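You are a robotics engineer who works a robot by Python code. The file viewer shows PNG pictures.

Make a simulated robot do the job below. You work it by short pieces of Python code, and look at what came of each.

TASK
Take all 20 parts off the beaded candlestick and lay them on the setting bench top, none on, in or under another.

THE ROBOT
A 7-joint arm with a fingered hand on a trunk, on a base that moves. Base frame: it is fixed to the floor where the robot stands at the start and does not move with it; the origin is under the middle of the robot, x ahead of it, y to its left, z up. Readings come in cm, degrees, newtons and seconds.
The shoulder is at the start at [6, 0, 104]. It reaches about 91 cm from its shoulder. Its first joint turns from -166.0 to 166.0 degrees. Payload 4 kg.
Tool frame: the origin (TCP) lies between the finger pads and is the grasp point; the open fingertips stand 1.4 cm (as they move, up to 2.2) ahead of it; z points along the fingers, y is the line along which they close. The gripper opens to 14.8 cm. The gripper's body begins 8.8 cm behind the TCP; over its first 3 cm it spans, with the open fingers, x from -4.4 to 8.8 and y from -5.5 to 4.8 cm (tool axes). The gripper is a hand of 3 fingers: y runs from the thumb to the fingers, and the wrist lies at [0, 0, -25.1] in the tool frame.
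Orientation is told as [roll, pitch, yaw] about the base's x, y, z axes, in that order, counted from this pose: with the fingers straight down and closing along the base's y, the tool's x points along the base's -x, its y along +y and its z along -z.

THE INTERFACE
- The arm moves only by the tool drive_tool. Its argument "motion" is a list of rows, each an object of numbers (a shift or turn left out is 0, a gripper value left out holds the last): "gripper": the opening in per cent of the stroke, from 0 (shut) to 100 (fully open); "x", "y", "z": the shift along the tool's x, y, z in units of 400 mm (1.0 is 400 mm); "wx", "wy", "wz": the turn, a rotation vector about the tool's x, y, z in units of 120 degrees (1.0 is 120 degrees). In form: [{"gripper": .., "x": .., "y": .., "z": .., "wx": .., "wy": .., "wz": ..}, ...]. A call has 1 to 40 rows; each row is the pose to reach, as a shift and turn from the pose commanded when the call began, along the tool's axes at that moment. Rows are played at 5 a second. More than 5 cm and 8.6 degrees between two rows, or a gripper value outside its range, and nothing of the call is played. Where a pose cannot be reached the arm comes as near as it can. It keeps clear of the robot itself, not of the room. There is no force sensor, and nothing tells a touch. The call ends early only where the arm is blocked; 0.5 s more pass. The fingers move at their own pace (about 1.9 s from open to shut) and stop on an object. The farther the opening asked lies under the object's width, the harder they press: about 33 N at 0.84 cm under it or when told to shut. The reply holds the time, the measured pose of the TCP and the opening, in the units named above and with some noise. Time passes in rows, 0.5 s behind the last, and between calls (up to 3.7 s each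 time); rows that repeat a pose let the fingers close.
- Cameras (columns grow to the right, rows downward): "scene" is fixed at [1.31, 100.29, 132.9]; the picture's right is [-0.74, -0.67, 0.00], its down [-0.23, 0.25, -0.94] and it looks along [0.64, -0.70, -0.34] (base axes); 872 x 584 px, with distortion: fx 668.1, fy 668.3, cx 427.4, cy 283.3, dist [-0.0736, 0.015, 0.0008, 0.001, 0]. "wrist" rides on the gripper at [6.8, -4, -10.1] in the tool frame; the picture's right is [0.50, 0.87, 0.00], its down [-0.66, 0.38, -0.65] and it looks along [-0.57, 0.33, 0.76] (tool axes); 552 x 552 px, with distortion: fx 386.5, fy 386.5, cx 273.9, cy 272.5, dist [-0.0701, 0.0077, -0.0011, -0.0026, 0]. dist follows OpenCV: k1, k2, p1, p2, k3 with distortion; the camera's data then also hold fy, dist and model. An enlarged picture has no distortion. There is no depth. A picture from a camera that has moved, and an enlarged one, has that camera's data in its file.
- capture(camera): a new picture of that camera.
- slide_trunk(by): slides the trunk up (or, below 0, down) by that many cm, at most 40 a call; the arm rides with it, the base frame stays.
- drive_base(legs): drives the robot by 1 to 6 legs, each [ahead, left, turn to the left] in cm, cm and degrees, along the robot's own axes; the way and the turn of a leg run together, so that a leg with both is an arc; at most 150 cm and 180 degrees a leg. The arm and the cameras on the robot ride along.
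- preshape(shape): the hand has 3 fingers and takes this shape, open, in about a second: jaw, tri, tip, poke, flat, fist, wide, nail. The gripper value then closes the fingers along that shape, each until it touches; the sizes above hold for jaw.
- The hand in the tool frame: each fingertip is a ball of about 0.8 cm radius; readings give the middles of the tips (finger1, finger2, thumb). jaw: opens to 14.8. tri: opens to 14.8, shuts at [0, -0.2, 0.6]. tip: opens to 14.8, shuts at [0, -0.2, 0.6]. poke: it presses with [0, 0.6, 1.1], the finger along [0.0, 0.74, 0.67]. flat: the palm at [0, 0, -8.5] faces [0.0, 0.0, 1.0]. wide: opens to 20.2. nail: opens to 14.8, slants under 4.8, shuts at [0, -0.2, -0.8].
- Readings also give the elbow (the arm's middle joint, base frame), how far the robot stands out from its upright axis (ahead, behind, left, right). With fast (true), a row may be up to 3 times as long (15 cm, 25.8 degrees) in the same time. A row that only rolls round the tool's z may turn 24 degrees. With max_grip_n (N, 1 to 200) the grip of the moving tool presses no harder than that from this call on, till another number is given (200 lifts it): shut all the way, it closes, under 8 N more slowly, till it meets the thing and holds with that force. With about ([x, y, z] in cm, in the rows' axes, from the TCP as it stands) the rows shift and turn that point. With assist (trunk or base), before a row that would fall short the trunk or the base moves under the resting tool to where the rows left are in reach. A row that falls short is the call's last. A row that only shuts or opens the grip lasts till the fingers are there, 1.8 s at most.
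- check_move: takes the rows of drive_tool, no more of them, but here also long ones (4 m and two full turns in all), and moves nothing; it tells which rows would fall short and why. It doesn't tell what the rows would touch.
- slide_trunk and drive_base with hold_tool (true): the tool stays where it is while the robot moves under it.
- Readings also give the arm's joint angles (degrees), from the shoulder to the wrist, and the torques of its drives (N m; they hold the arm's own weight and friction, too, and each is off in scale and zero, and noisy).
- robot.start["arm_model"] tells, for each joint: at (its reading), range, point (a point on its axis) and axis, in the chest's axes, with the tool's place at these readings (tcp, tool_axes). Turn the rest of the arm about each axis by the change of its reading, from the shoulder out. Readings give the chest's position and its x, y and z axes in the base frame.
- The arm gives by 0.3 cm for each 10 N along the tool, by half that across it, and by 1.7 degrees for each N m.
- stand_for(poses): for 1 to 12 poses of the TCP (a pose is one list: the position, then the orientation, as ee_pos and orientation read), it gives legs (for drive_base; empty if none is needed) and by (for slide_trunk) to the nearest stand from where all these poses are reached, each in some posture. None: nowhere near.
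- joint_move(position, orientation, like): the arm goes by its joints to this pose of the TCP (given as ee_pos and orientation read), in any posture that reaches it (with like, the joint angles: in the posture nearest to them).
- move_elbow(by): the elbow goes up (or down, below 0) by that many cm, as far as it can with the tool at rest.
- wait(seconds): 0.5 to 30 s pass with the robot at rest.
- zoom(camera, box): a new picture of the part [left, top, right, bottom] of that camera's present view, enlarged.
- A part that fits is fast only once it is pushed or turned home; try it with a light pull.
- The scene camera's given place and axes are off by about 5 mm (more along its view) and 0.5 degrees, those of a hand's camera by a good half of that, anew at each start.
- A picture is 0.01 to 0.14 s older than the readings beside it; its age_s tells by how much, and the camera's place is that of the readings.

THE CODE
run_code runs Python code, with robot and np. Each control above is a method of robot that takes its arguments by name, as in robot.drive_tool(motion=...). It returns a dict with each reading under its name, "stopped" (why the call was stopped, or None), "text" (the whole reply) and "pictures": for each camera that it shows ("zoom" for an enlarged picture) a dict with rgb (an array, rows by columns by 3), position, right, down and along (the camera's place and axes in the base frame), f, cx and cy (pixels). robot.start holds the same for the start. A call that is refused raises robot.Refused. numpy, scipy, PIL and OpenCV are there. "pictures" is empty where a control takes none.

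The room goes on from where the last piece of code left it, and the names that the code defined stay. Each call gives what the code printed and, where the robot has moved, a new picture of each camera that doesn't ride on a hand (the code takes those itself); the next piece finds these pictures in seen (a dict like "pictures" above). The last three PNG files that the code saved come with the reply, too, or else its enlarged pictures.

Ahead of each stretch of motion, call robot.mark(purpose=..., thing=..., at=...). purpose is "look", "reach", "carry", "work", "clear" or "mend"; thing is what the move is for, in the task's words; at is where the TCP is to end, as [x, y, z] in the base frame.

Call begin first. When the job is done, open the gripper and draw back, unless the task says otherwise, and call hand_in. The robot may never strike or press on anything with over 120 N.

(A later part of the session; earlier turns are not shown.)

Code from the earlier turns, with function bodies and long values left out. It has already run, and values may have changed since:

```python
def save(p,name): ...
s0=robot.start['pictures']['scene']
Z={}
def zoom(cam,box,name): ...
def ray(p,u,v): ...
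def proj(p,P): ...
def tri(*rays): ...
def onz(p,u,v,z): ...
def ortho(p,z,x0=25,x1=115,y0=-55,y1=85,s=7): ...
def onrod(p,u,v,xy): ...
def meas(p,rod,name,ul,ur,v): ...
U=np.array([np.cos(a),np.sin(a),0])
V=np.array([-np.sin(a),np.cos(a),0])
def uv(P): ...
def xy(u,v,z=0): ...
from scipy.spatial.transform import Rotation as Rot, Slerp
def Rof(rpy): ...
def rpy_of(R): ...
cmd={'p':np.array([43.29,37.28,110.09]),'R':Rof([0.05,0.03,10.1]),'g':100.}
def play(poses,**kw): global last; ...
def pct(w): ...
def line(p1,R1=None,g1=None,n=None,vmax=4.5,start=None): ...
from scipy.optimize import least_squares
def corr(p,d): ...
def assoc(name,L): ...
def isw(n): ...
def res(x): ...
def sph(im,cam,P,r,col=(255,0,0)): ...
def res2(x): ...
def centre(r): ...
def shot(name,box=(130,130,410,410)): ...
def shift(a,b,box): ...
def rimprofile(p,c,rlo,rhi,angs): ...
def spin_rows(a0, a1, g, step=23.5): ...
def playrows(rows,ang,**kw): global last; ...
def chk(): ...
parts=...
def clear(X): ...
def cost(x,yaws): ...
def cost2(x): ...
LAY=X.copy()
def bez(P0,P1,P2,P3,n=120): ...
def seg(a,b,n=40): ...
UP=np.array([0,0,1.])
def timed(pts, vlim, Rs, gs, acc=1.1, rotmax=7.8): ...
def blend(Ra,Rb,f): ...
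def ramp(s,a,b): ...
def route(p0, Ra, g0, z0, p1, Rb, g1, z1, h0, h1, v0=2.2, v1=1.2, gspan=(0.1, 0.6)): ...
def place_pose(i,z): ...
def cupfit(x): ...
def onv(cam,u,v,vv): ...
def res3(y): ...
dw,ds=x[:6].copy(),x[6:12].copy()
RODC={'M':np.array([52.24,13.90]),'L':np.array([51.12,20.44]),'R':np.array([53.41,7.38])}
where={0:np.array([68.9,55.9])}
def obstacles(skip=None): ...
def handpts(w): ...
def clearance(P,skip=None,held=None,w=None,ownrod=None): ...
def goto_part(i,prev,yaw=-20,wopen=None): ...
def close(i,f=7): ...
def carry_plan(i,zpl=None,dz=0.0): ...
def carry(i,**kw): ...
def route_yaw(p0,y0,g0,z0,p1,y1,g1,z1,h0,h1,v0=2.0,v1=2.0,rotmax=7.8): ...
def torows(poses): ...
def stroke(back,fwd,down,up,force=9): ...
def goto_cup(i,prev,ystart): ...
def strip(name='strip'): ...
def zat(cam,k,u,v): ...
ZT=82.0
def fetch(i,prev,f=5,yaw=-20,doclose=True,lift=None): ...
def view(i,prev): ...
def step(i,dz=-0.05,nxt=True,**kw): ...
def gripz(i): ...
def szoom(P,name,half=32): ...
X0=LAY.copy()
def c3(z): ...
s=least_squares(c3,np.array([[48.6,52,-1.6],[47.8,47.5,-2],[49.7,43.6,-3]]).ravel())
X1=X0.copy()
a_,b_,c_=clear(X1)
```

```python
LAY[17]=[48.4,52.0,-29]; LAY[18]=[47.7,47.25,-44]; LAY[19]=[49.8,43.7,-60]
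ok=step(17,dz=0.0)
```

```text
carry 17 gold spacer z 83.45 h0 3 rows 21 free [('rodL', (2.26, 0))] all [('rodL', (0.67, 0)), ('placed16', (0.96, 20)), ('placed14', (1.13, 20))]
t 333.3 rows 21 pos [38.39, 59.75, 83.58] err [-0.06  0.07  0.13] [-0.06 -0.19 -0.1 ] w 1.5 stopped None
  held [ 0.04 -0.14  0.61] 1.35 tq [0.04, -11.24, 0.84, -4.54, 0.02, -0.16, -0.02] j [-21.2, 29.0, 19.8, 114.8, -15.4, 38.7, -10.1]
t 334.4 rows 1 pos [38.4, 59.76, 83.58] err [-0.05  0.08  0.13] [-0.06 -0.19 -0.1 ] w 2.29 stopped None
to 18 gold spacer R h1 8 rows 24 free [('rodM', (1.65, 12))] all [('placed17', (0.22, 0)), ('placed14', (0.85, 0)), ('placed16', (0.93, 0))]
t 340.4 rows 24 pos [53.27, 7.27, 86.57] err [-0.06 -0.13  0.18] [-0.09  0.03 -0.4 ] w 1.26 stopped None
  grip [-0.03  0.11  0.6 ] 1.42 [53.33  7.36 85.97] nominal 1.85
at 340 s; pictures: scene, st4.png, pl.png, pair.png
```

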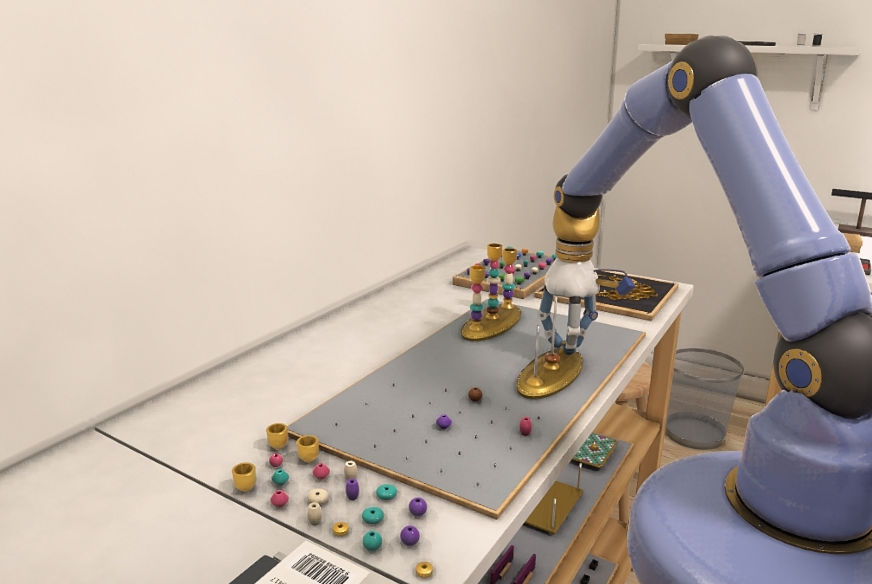

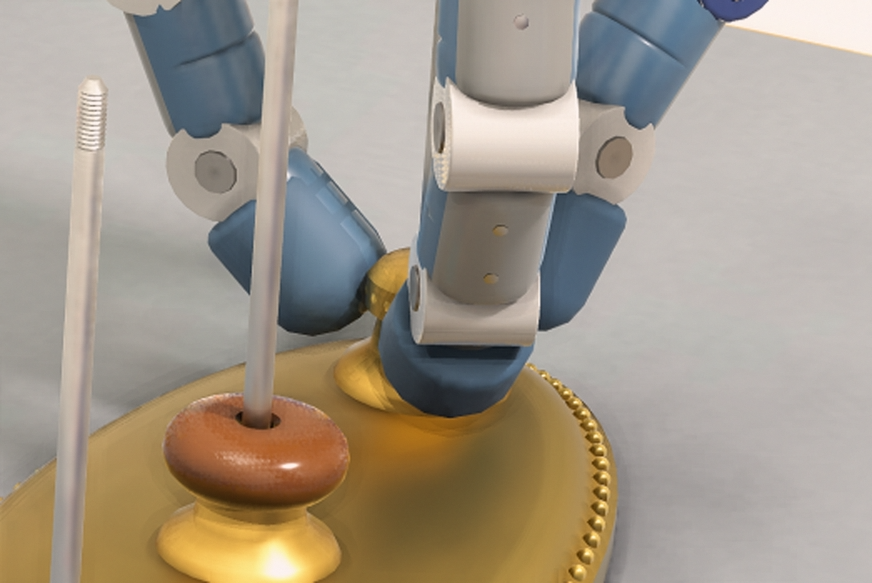

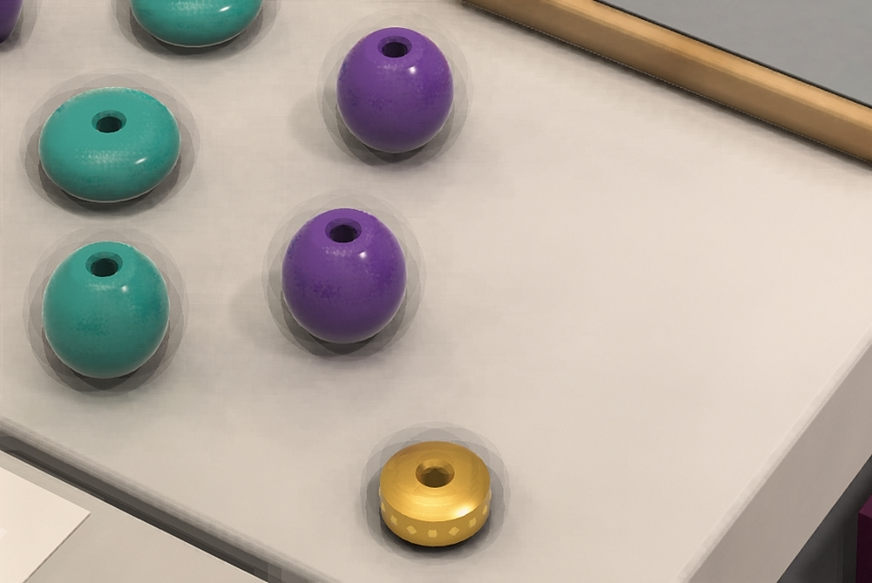

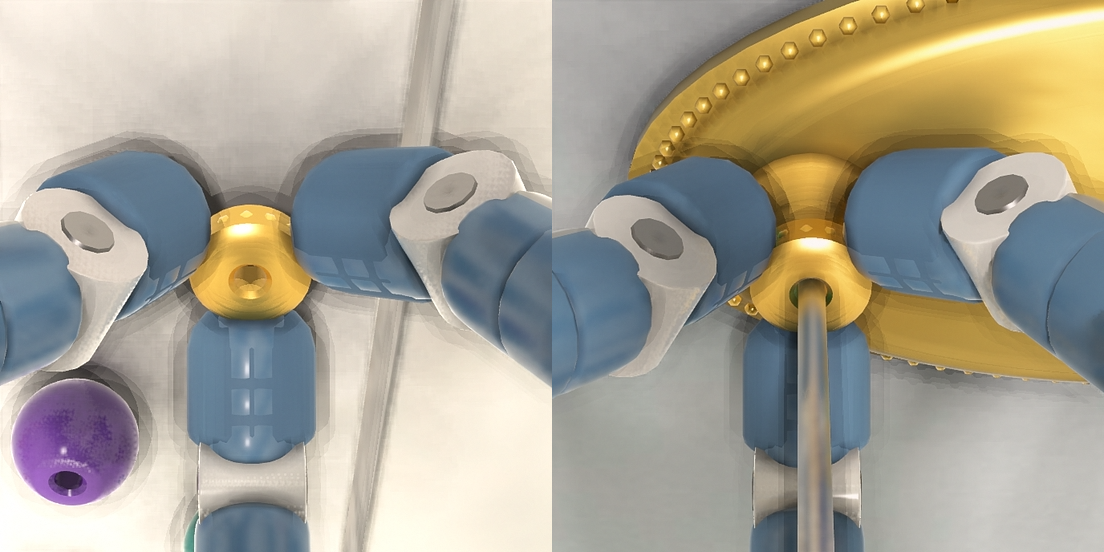

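```python
ok=step(18,dz=0.0,nxt=False)
TH=30
RT=Rot.from_rotvec(-np.radians(TH)*V).as_matrix()@Rof([0,0,-79.9])   # wrist leans toward the robot
print('tool z',RT[:,2],'thumb dir',-RT[:,1],'rpy',rpy_of(RT))
def tcp_for(c): return np.r_[RODC['M'],85.88+c]-RT@np.array([0,0.0,0.6])
def approach_brown(c=0.55,w=3.4):
    g0=pct(2.45); p1=tcp_for(c)
    return route(cmd['p'],cmd['R'],g0,ZT+4.8,p1,RT,pct(w),99.6,11,6,v0=2.0,v1=2.0)
P=approach_brown(); print(len(P),robot.check_move(motion=torows(P))['text']); print(clearance(P,skip=19))
print(np.array([np.r_[uv(p),p[2]] for p,_,g in P]).T)
zoom('scene',[510,340,590,400],'dome')
```

```text
carry 18 gold spacer z 83.45 h0 6 rows 23 free [('rodM', (1.32, 2))] all [('rodR', (0.68, 4)), ('placed16', (0.69, 22)), ('placed17', (0.83, 22))]
t 345.3 rows 23 pos [38.64, 54.92, 83.45] err [0.05 0.04 0.  ] [ 0.19  0.11 -0.1 ] w 1.44 stopped None
  held [0.04 0.07 0.57] 1.34 tq [0.08, -9.92, 0.57, -4.31, -0.01, -0.17, -0.01] j [-16.7, 24.8, 18.4, 122.0, -13.0, 35.0, -1.8]
tool z [ 0.49  0.09 -0.87] thumb dir [-0.85 -0.15 -0.5 ] rpy [ 30.    0.  -79.9]
22 every row is in reach
fingertips at the last pose, as now bent (base frame): [[52.6, 15.4, 86.9], [53.0, 12.8, 87.0], [50.9, 13.8, 85.8]]
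[('placed18', (0.33, 0)), ('rodL', (0.45, 20)), ('rodR', (0.56, 21)), ('placed16', (0.68, 0))]
[[ 47.62  47.62  47.65  47.89  48.35  48.92  49.52  50.13  50.75  51.39  52.02  52.65  53.14  53.47  53.56  53.56  53.56  53.56  53.56  53.56  53.56  53.56]
 [ 47.26  47.26  47.04  45.34  42.03  37.93  33.63  29.23  24.75  20.22  15.65  11.16   7.6    5.24   4.6    4.6    4.6    4.6    4.6    4.6    4.6    4.6 ]
 [ 84.24  86.03  88.19  90.85  93.45  95.6   97.31  98.71  99.85 100.75 101.39 101.68 101.47 100.69  99.27  97.3   95.31  93.33  91.34  89.36  87.64  86.95]]
at 345 s; pictures: scene, wg2.png, dome.png
```

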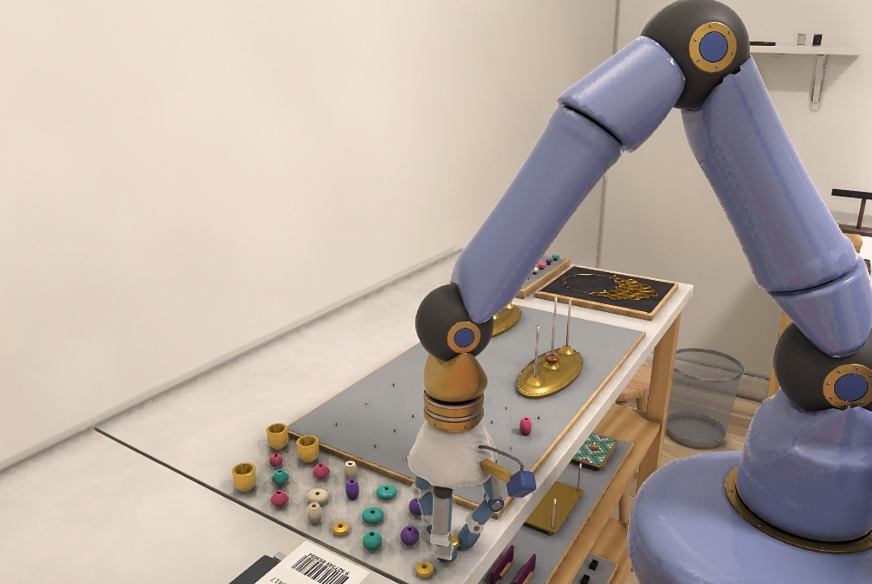

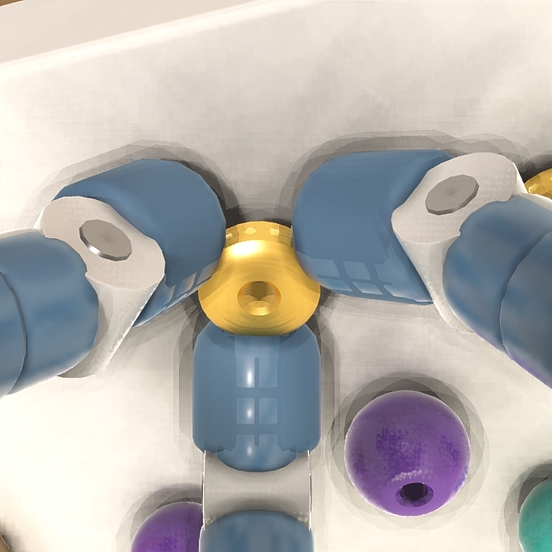

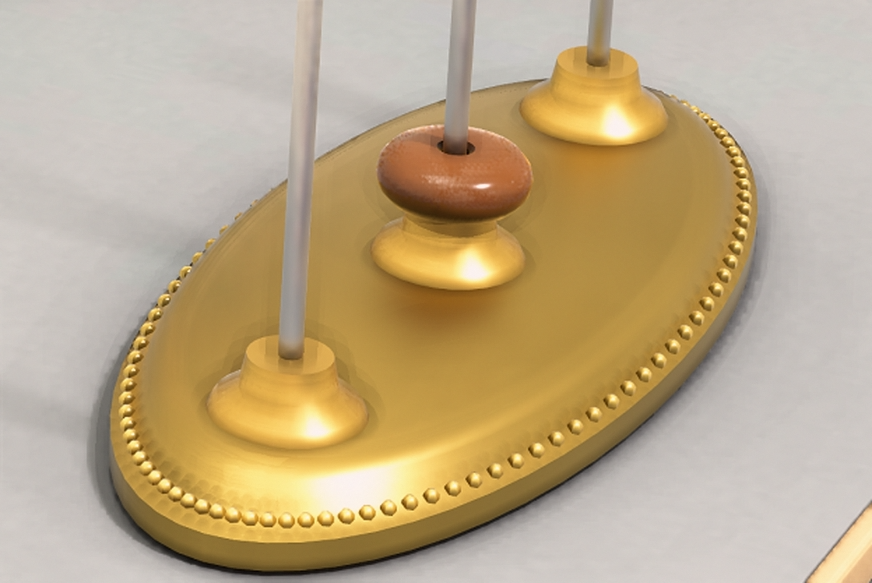

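```python
def tcp_for(du,c): return np.r_[RODC['M'],85.88+c]+du*U-RT@np.array([0,0.0,0.6])
robot.mark(purpose='clear',thing='gold spacer',at=[float(v) for v in cmd['p']]); play([(cmd['p'].copy(),cmd['R'],pct(2.45))])
P=route(cmd['p'],cmd['R'],pct(2.45),ZT+4.8,tcp_for(-0.2,0.67),RT,pct(3.15),99.8,11,6,v0=2.0,v1=1.7)
c=clearance(P,skip=19); print(len(P),c); assert all(v[0]>0.5 for k,v in c if k!='placed18')
robot.mark(purpose='reach',thing='brown disc bead',at=[float(v) for v in tcp_for(-0.11,0.22)])
r=play(P); print(r['joint angles'],r['joint torques'],r['fingertips'])
zoom('scene',[500,280,620,385],'s5'); zoom('scene',[525,338,585,378],'s6'); r=robot.capture(camera='wrist'); save(r['pictures']['wrist'],'w.png')
```

```text
t 346.5 rows 1 pos [38.66, 54.92, 83.46] err [0.07 0.04 0.01] [ 0.14  0.03 -0.1 ] w 2.45 stopped None
23 [('placed18', (0.33, 0)), ('rodL', (0.57, 22)), ('rodR', (0.66, 22)), ('placed16', (0.68, 0))]
t 351.5 rows 23 pos [51.54, 13.82, 87.01] err [-0.19 -0.06 -0.06] [-0.2  -0.03 -0.3 ] w 3.07 stopped None
[28.9, 18.5, -13.7, 131.3, 75.2, 24.1, -109.5] [0.02, -9.35, -0.42, -4.51, 0.21, 0.01, -0.06] [[1.98, 1.11, 0.59], [-2.02, 1.22, 0.62], [0.04, -2.3, 0.59]]
at 352 s; pictures: scene, s5.png, s6.png, w.png
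```

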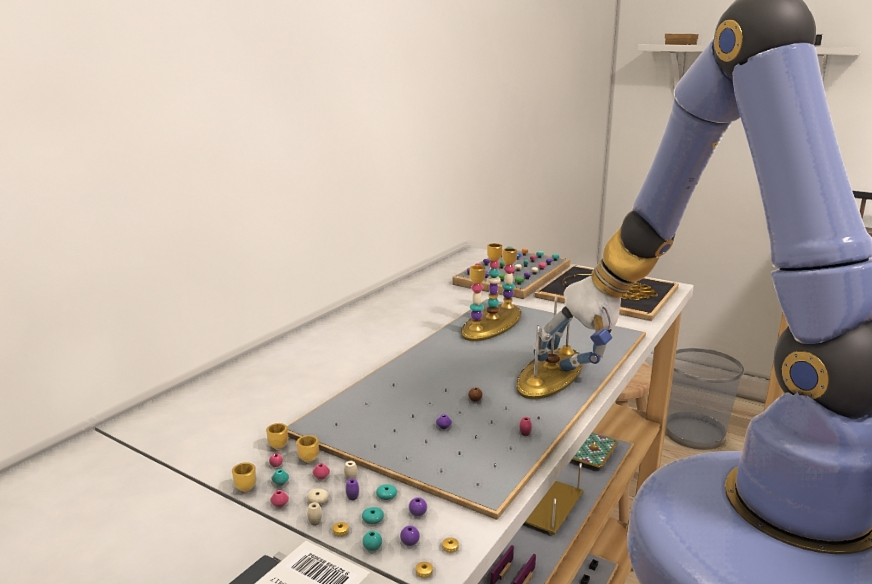

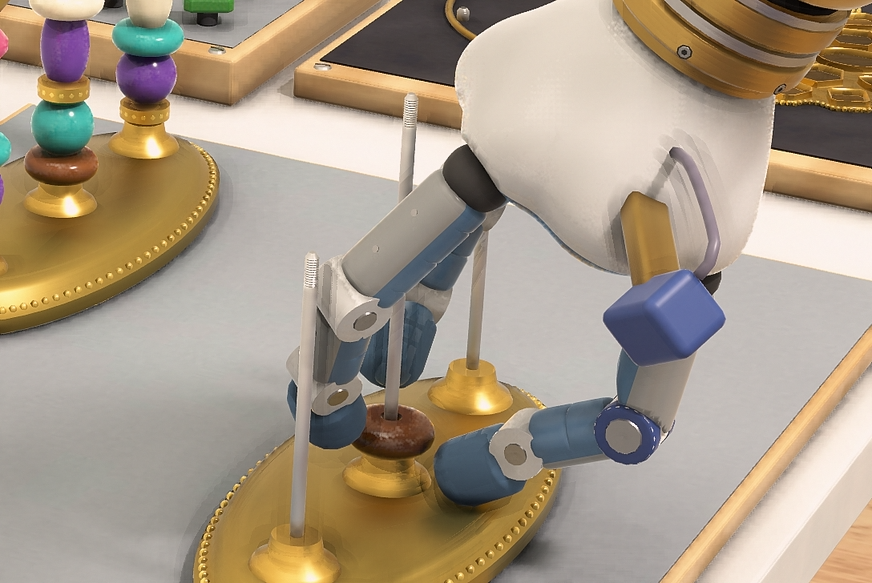

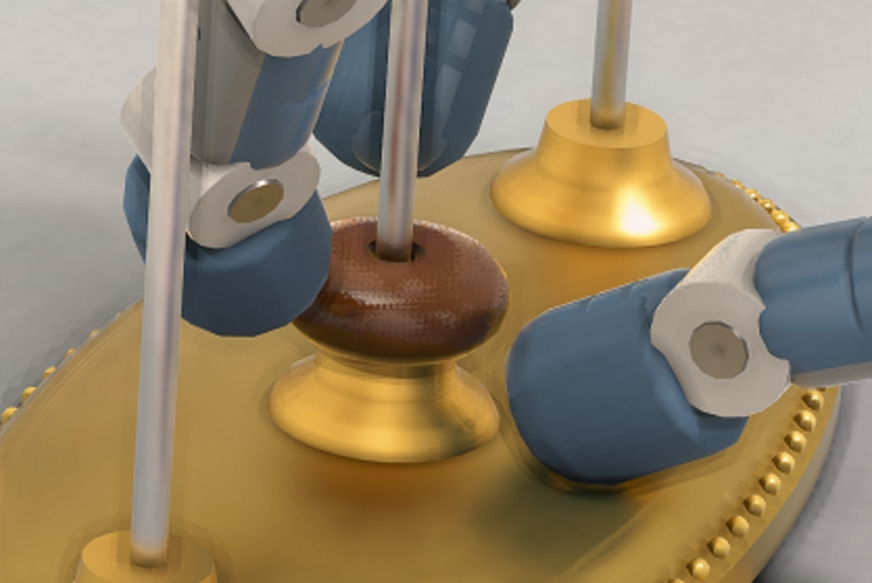

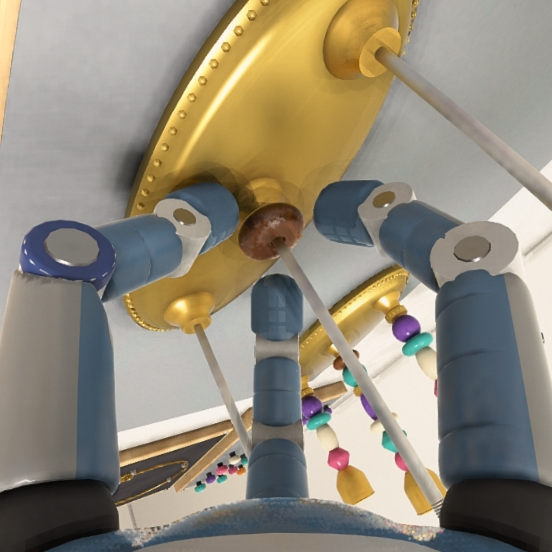

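```python
P=[(tcp_for(-0.07,0.52)+0.04*V,RT,pct(2.65)),(tcp_for(0.03,0.3)+0.04*V,RT,pct(2.3)),(tcp_for(0.03,0.27)+0.04*V,RT,0)]
r=play(P,max_grip_n=4); print(r['joint torques'],r['fingertips'],centre(r))
zoom('scene',[525,338,585,378],'s6'); shot('wg',(170,130,400,360)); zoom('scene',[500,280,620,385],'s5')
```

```text
t 352.7 rows 3 pos [51.75, 13.89, 86.81] err [-0.2  -0.07  0.14] [-0.2  -0.03 -0.3 ] w 2.55 stopped None
[-0.08, -8.98, -0.19, -5.17, 0.36, 0.15, -0.09] [[1.35, 0.8, 0.41], [-1.52, 0.95, 0.35], [0.0, -1.87, 0.5]] (array([-0.14, -0.12,  0.42]), np.float64(1.9021266743092724), array([51.87, 13.77, 86.38]))
at 353 s; pictures: scene, s6.png, wg.png, s5.png
```

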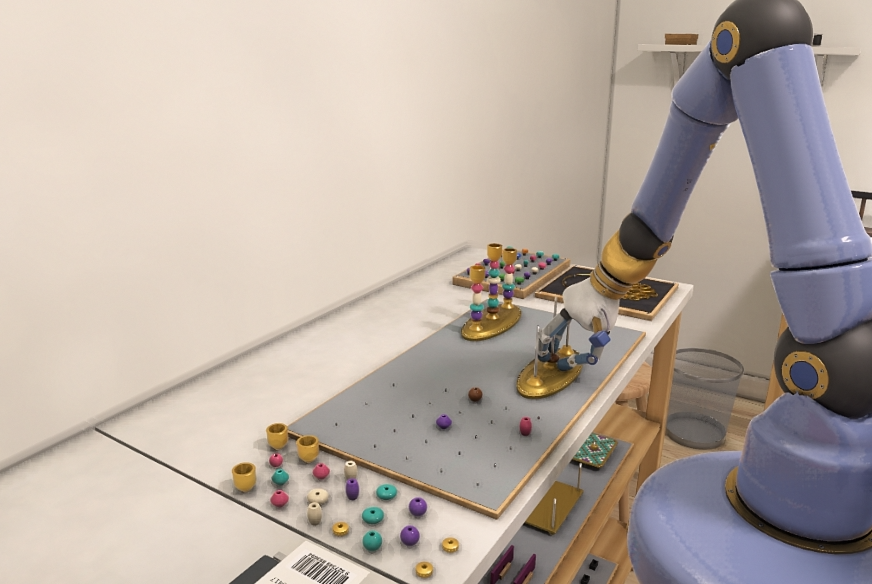

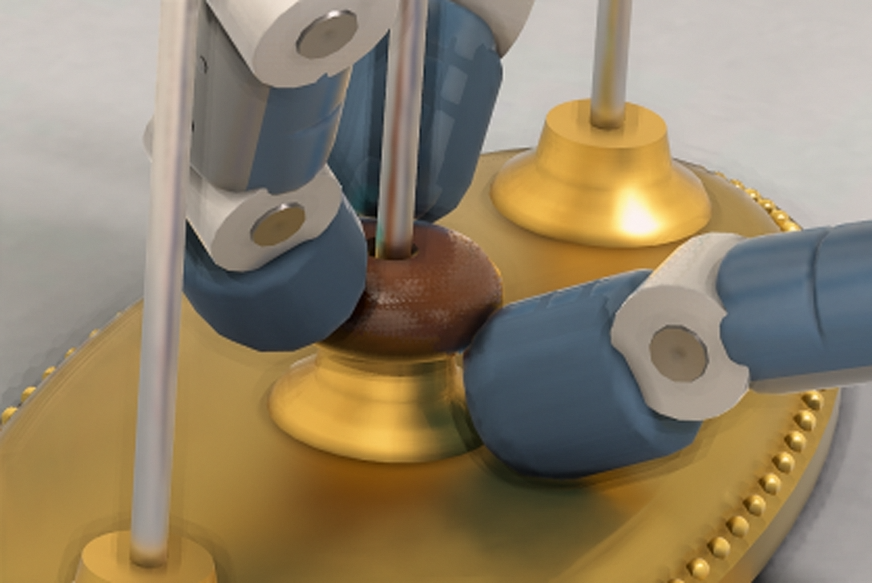

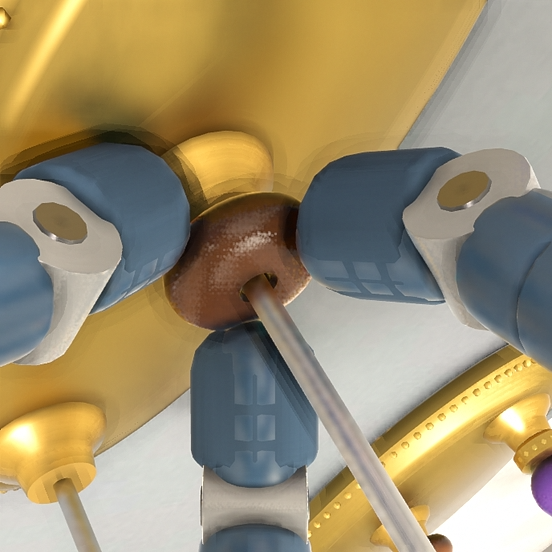

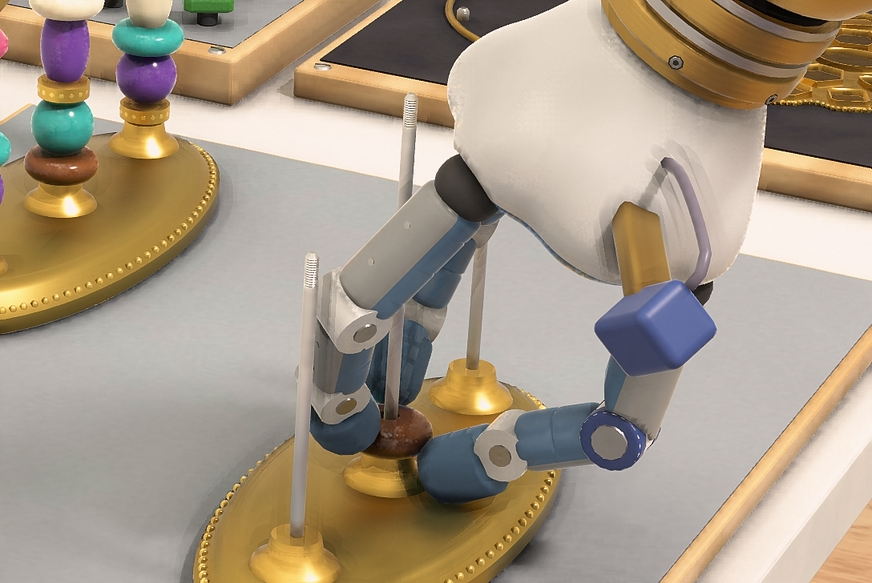

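```python
robot.mark(purpose='carry',thing='brown disc bead',at=[float(v) for v in place_pose(19,83.6)[0]])
Z['wgb']=Z['wg']
r=play(line(cmd['p']+[0,0,3.0],n=4)); print(r['joint torques'],r['fingertips'],centre(r))
zoom('scene',[525,323,585,363],'s6'); shot('wg',(170,130,400,360)); zoom('scene',[495,330,615,400],'sl2'); print('foot',shift(Z['sl'],Z['sl2'],(150,400,450,550)))
```

```text
t 354.0 rows 4 pos [51.9, 14.01, 89.89] err [-0.05  0.05  0.22] [-0.1  -0.02 -0.2 ] w 2.33 stopped None
[0.11, -9.03, -0.09, -5.66, 0.51, 0.08, -0.1] [[1.29, 0.76, 0.41], [-1.44, 0.8, 0.42], [-0.04, -1.94, 0.52]] (array([-0.09, -0.24,  0.45]), np.float64(1.8057854047851554), array([51.93, 13.92, 89.38]))
foot [-2.62 -0.97  0.95]
at 354 s; pictures: scene, s6.png, wg.png, sl2.png
```

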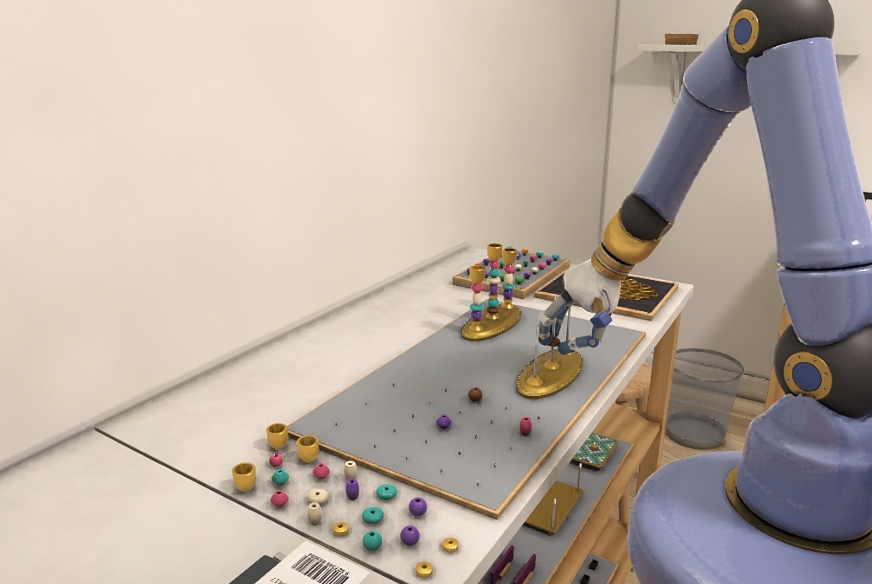

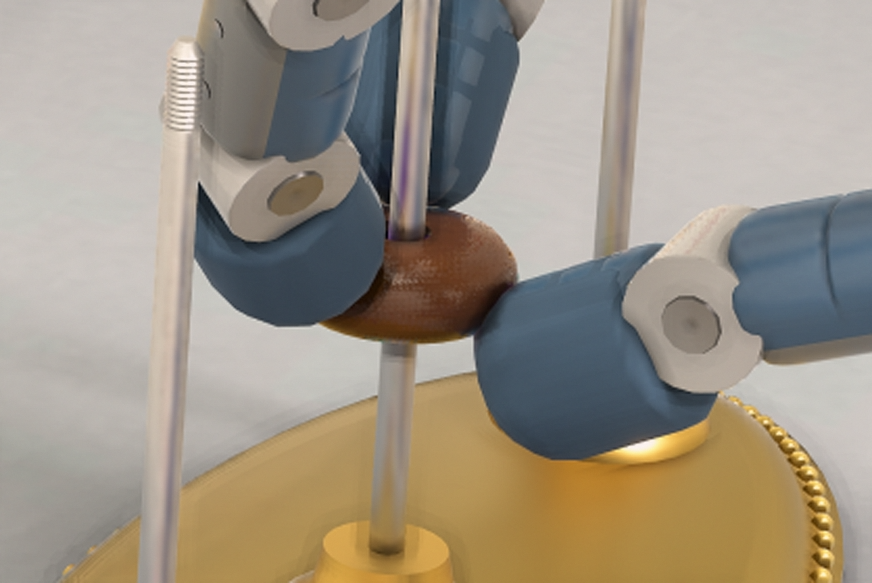

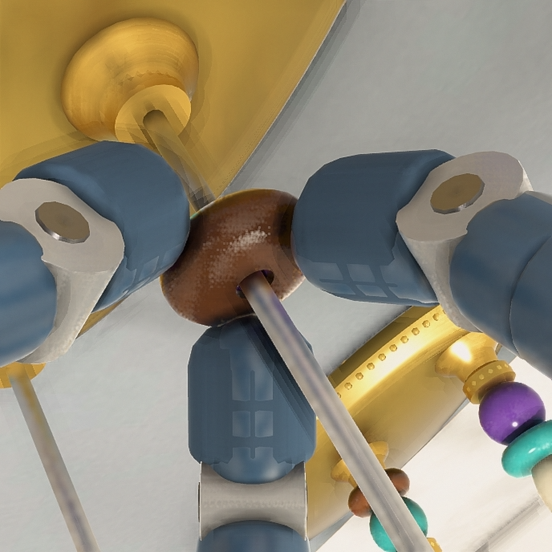

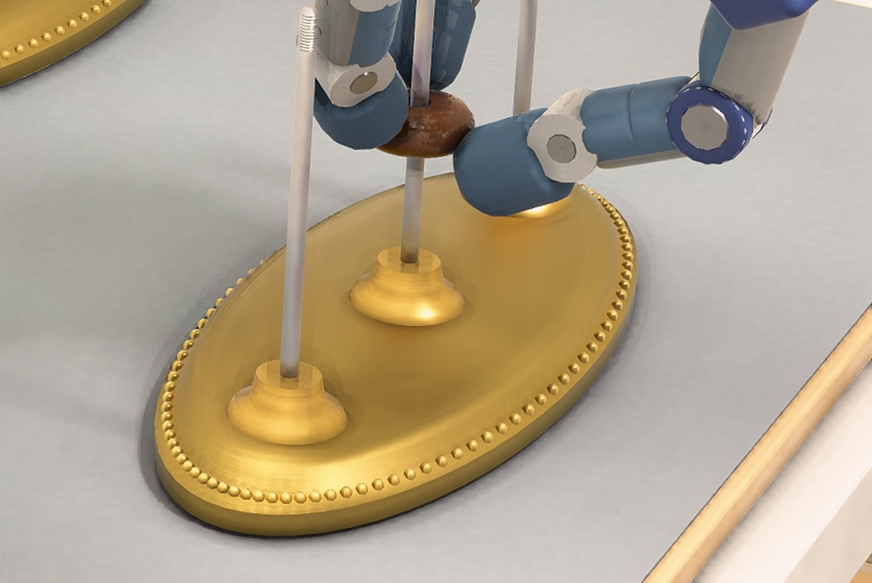

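```python
robot.mark(purpose='mend',thing='brown disc bead',at=[float(v) for v in cmd['p']+0.13*U])
p0=cmd['p'].copy()
r=play([(p0+0.1*U,RT,0),(p0+0.13*U,RT,0),(p0+0.13*U,RT,pct(2.65))]); print(r['joint torques'],r['fingertips'])
zoom('scene',[525,323,585,363],'s6'); shot('wg',(170,130,400,360)); zoom('scene',[495,330,615,400],'sl2'); print('foot',shift(Z['sl'],Z['sl2'],(150,400,450,550)))
```

```text
t 355.1 rows 3 pos [52.1, 13.94, 89.73] err [ 0.02 -0.04  0.06] [-0.  -0.  -0.3] w 2.57 stopped None
[-0.46, -9.07, -0.08, -5.23, 0.39, -0.07, -0.04] [[1.39, 0.81, 0.4], [-1.44, 0.8, 0.42], [-0.05, -2.18, 0.59]]
foot [-2.75 -1.    0.95]
at 355 s; pictures: scene, s6.png, wg.png, sl2.png
```

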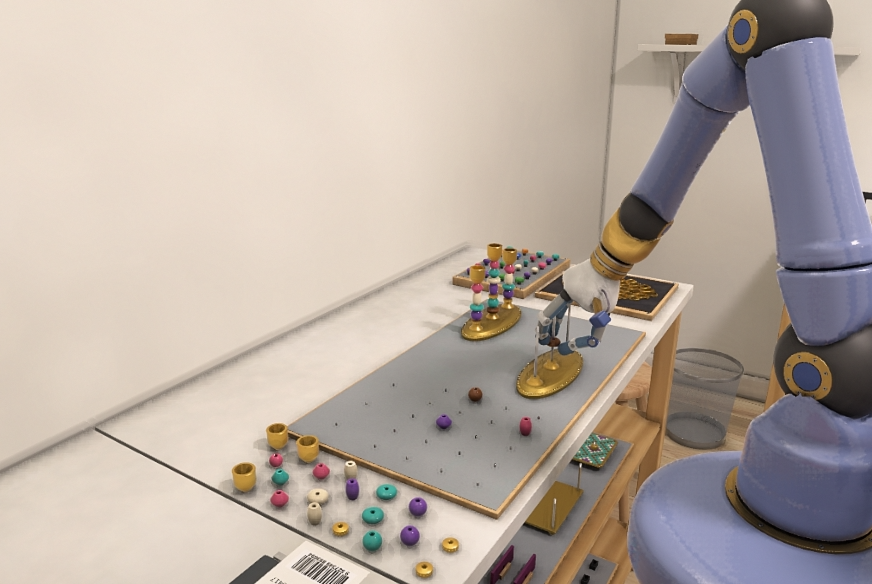

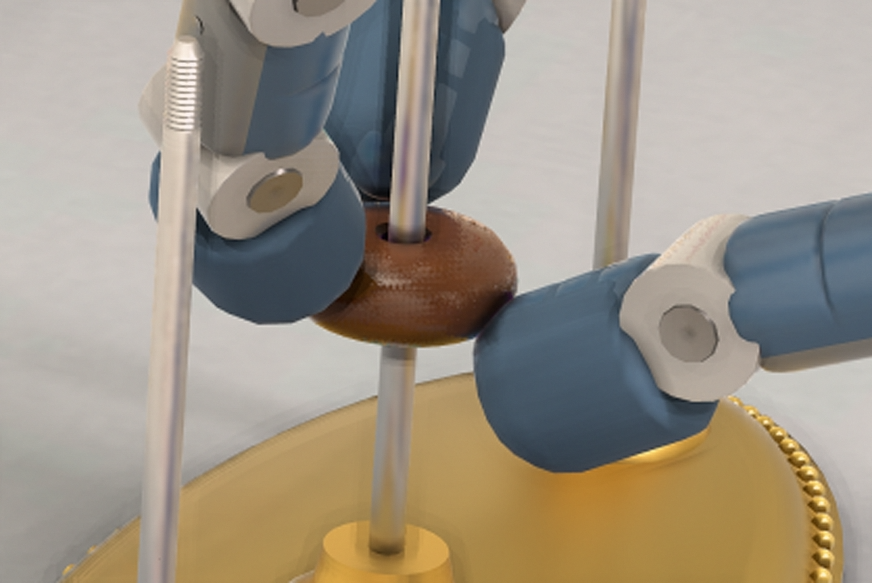

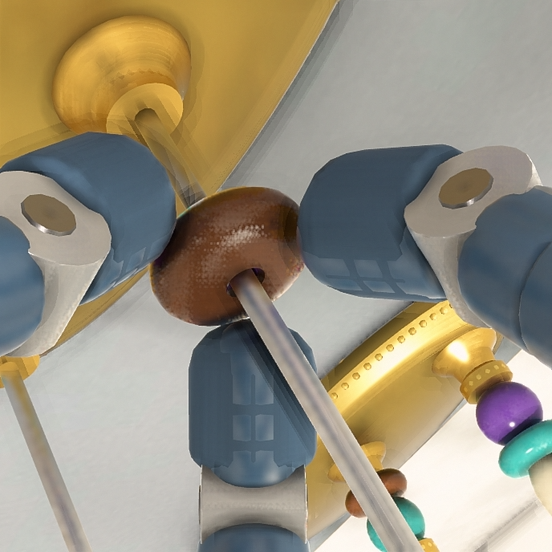

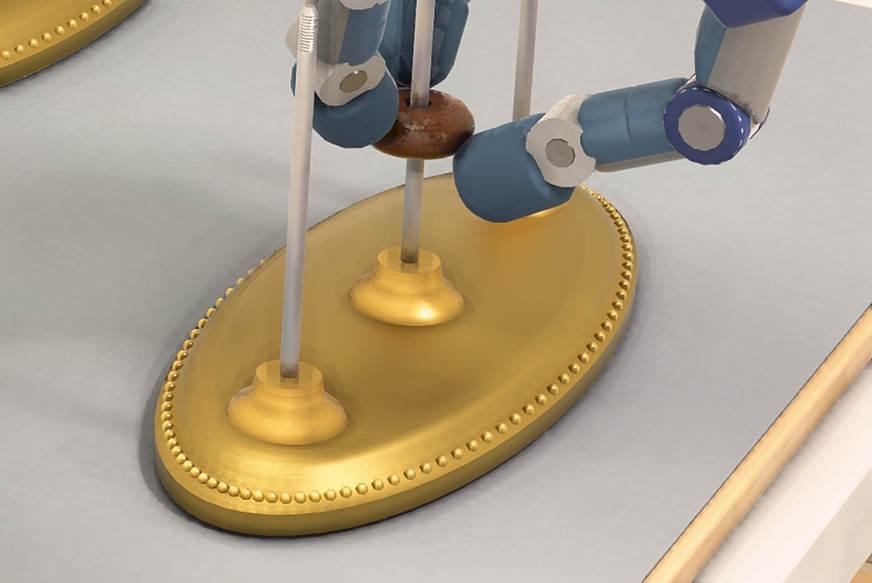

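```python
TB=np.array([0,-2.15,0.6]); PIV=cmd['p']+cmd['R']@TB
def lean(th_,d=np.zeros(3)):
    R=Rot.from_rotvec(-np.radians(th_)*V).as_matrix()@Rof([0,0,-79.9]); return PIV+d-R@TB,R
r=play([(*lean(t),pct(2.65)) for t in (32.5,35)]); print(r['joint torques'],r['fingertips'])
zoom('scene',[525,323,585,363],'s6'); shot('wg',(170,130,400,360))
```

```text
t 355.9 rows 2 pos [51.91, 13.98, 89.76] err [-0.02  0.02 -0.04] [-0.1  -0.02 -0.4 ] w 2.65 stopped None
[0.03, -8.62, -0.21, -4.9, 0.31, 0.27, -0.1] [[1.47, 0.74, 0.43], [-1.49, 0.77, 0.38], [0.03, -2.11, 0.4]]
at 356 s; pictures: scene, s6.png, wg.png
```

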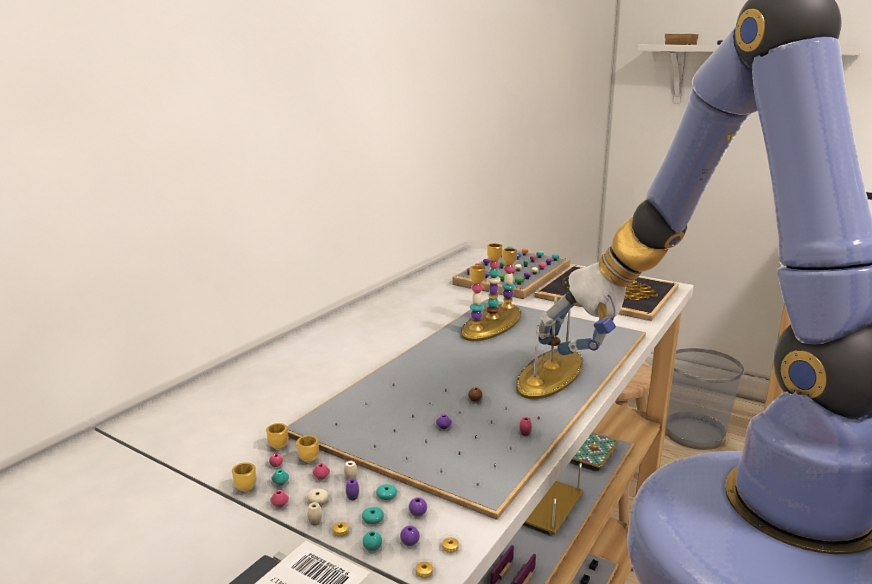

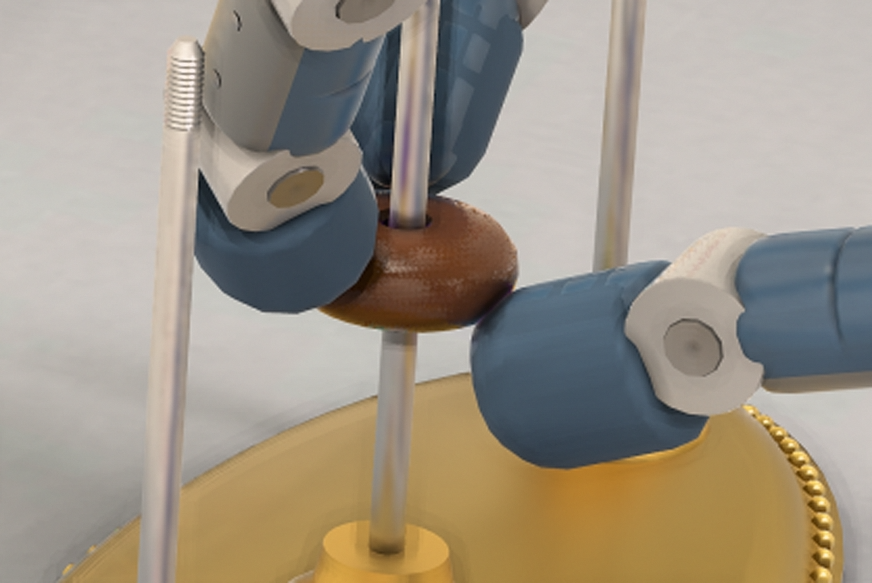

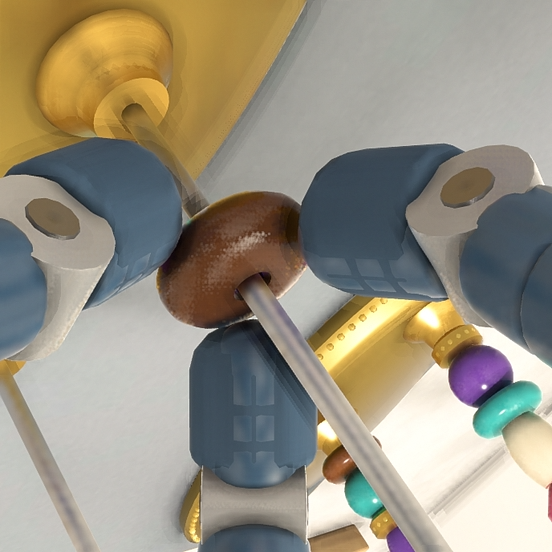

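```python
p0=cmd['p'].copy(); R35=cmd['R']
r=play([(p0+0.13*U+[0,0,0.05],R35,pct(2.65)),(p0+0.16*U+[0,0,0.1],R35,pct(3.1))]); print(r['joint torques'],r['fingertips'])
zoom('scene',[525,323,585,363],'s6'); shot('wg',(170,130,400,360))
```

```text
t 356.5 rows 2 pos [51.96, 14.03, 90.03] err [-0.13  0.04  0.13] [-0.13  0.18 -0.3 ] w 3.04 stopped None
[0.17, -8.36, -0.23, -5.07, 0.36, 0.14, -0.1] [[1.59, 0.88, 0.4], [-1.66, 0.87, 0.38], [0.01, -2.37, 0.55]]
at 357 s; pictures: scene, s6.png, wg.png
```

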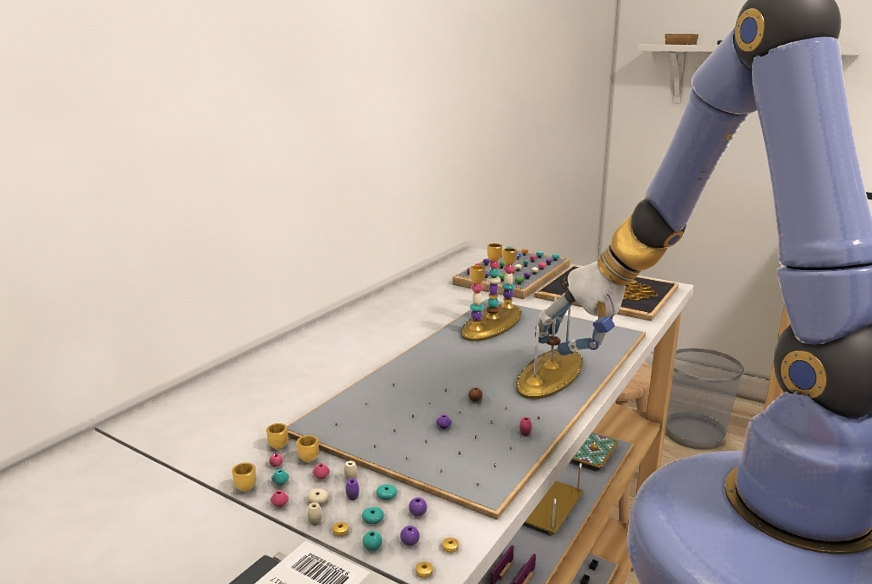

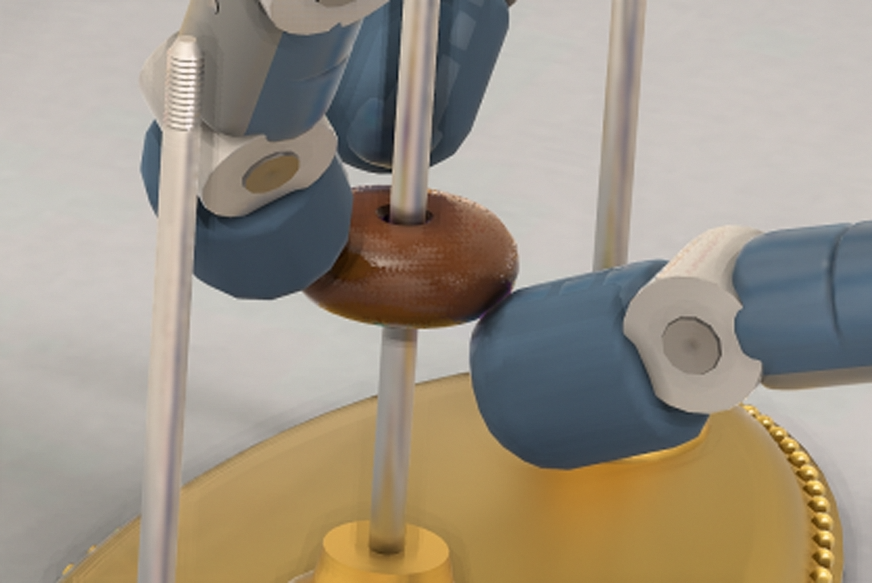

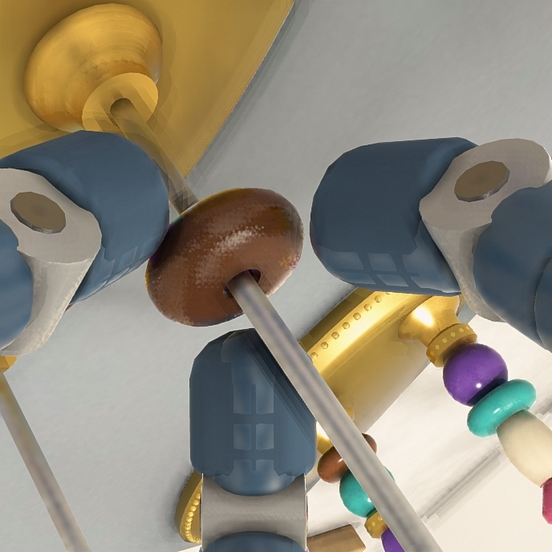

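```python
TB=np.array([0,-2.37,0.56]); PIV=cmd['p']+cmd['R']@TB
ts=np.linspace(0,1,9)[1:]; ss=ts*ts*(3-2*ts)
P=[(*lean(35*(1-s_),d=UP*0.2*s_),pct(3.1)) for s_ in ss]
robot.mark(purpose='mend',thing='brown disc bead',at=[float(v) for v in P[-1][0]])
r=play(P); print(r['joint torques'],r['fingertips'])
zoom('scene',[525,323,585,363],'s6'); shot('wg',(170,130,400,360))
```

```text
t 358.6 rows 8 pos [52.75, 14.06, 88.92] err [-0.08 -0.06  0.08] [ 0.02 -0.1   0.  ] w 3.02 stopped None
[0.24, -10.83, -1.22, -5.51, 0.18, -0.25, -0.1] [[1.68, 0.89, 0.38], [-1.66, 0.87, 0.38], [0.01, -2.37, 0.55]]
at 359 s; pictures: scene, s6.png, wg.png
```

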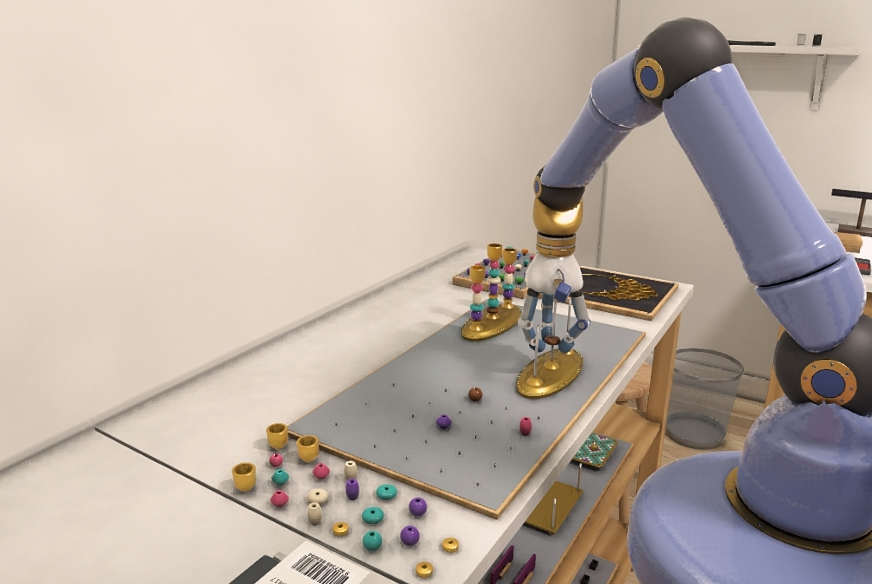

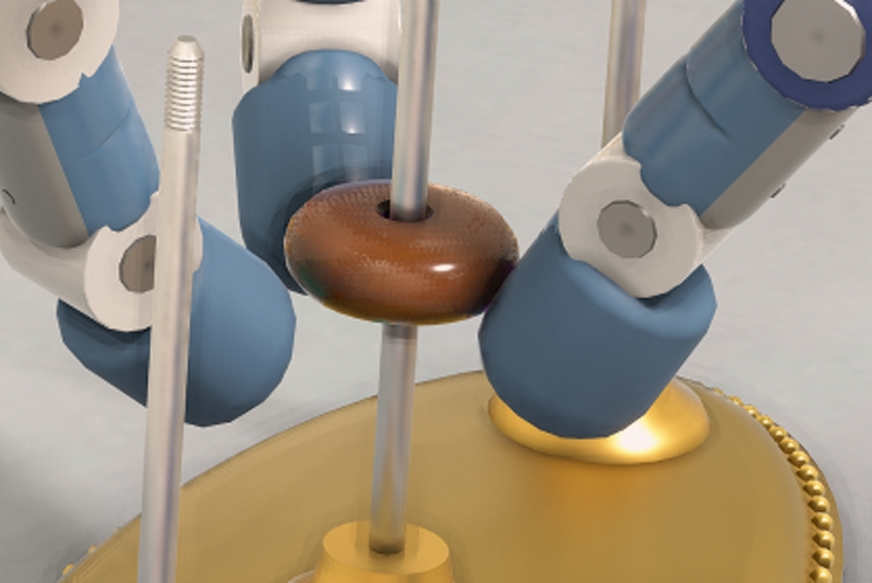

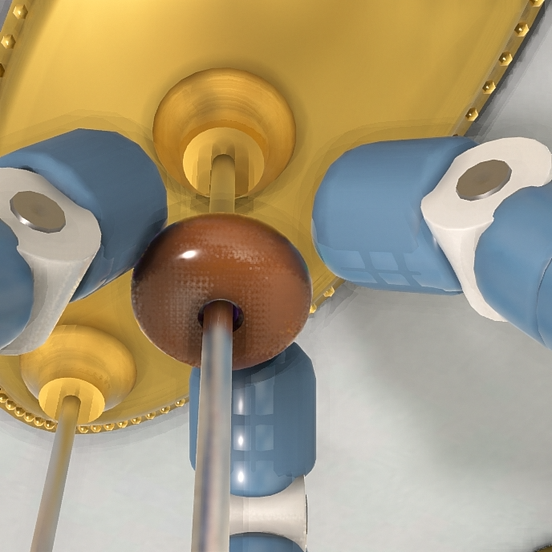

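```python
r=play([(cmd['p'].copy(),cmd['R'],pct(1.3))],max_grip_n=3); print(r['joint torques'],r['fingertips'],centre(r))
zoom('scene',[495,330,615,400],'sl2'); print('foot',shift(Z['sl'],Z['sl2'],(150,400,450,550))); zoom('scene',[525,323,585,363],'s6'); shot('wg',(170,130,400,360))
```

```text
t 359.5 rows 1 pos [52.74, 14.07, 88.91] err [-0.09 -0.05  0.07] [-0.06 -0.21  0.  ] w 2.55 stopped None
[-0.07, -11.36, -1.45, -5.61, 0.17, -0.28, -0.07] [[1.22, 0.71, 0.39], [-1.33, 0.79, 0.45], [-0.05, -2.2, 0.52]] (array([-0.09, -0.45,  0.45]), np.float64(1.9025032706209357), array([52.32, 13.9 , 88.46]))
foot [-2.73 -1.17  0.96]
at 360 s; pictures: scene, sl2.png, s6.png, wg.png
```

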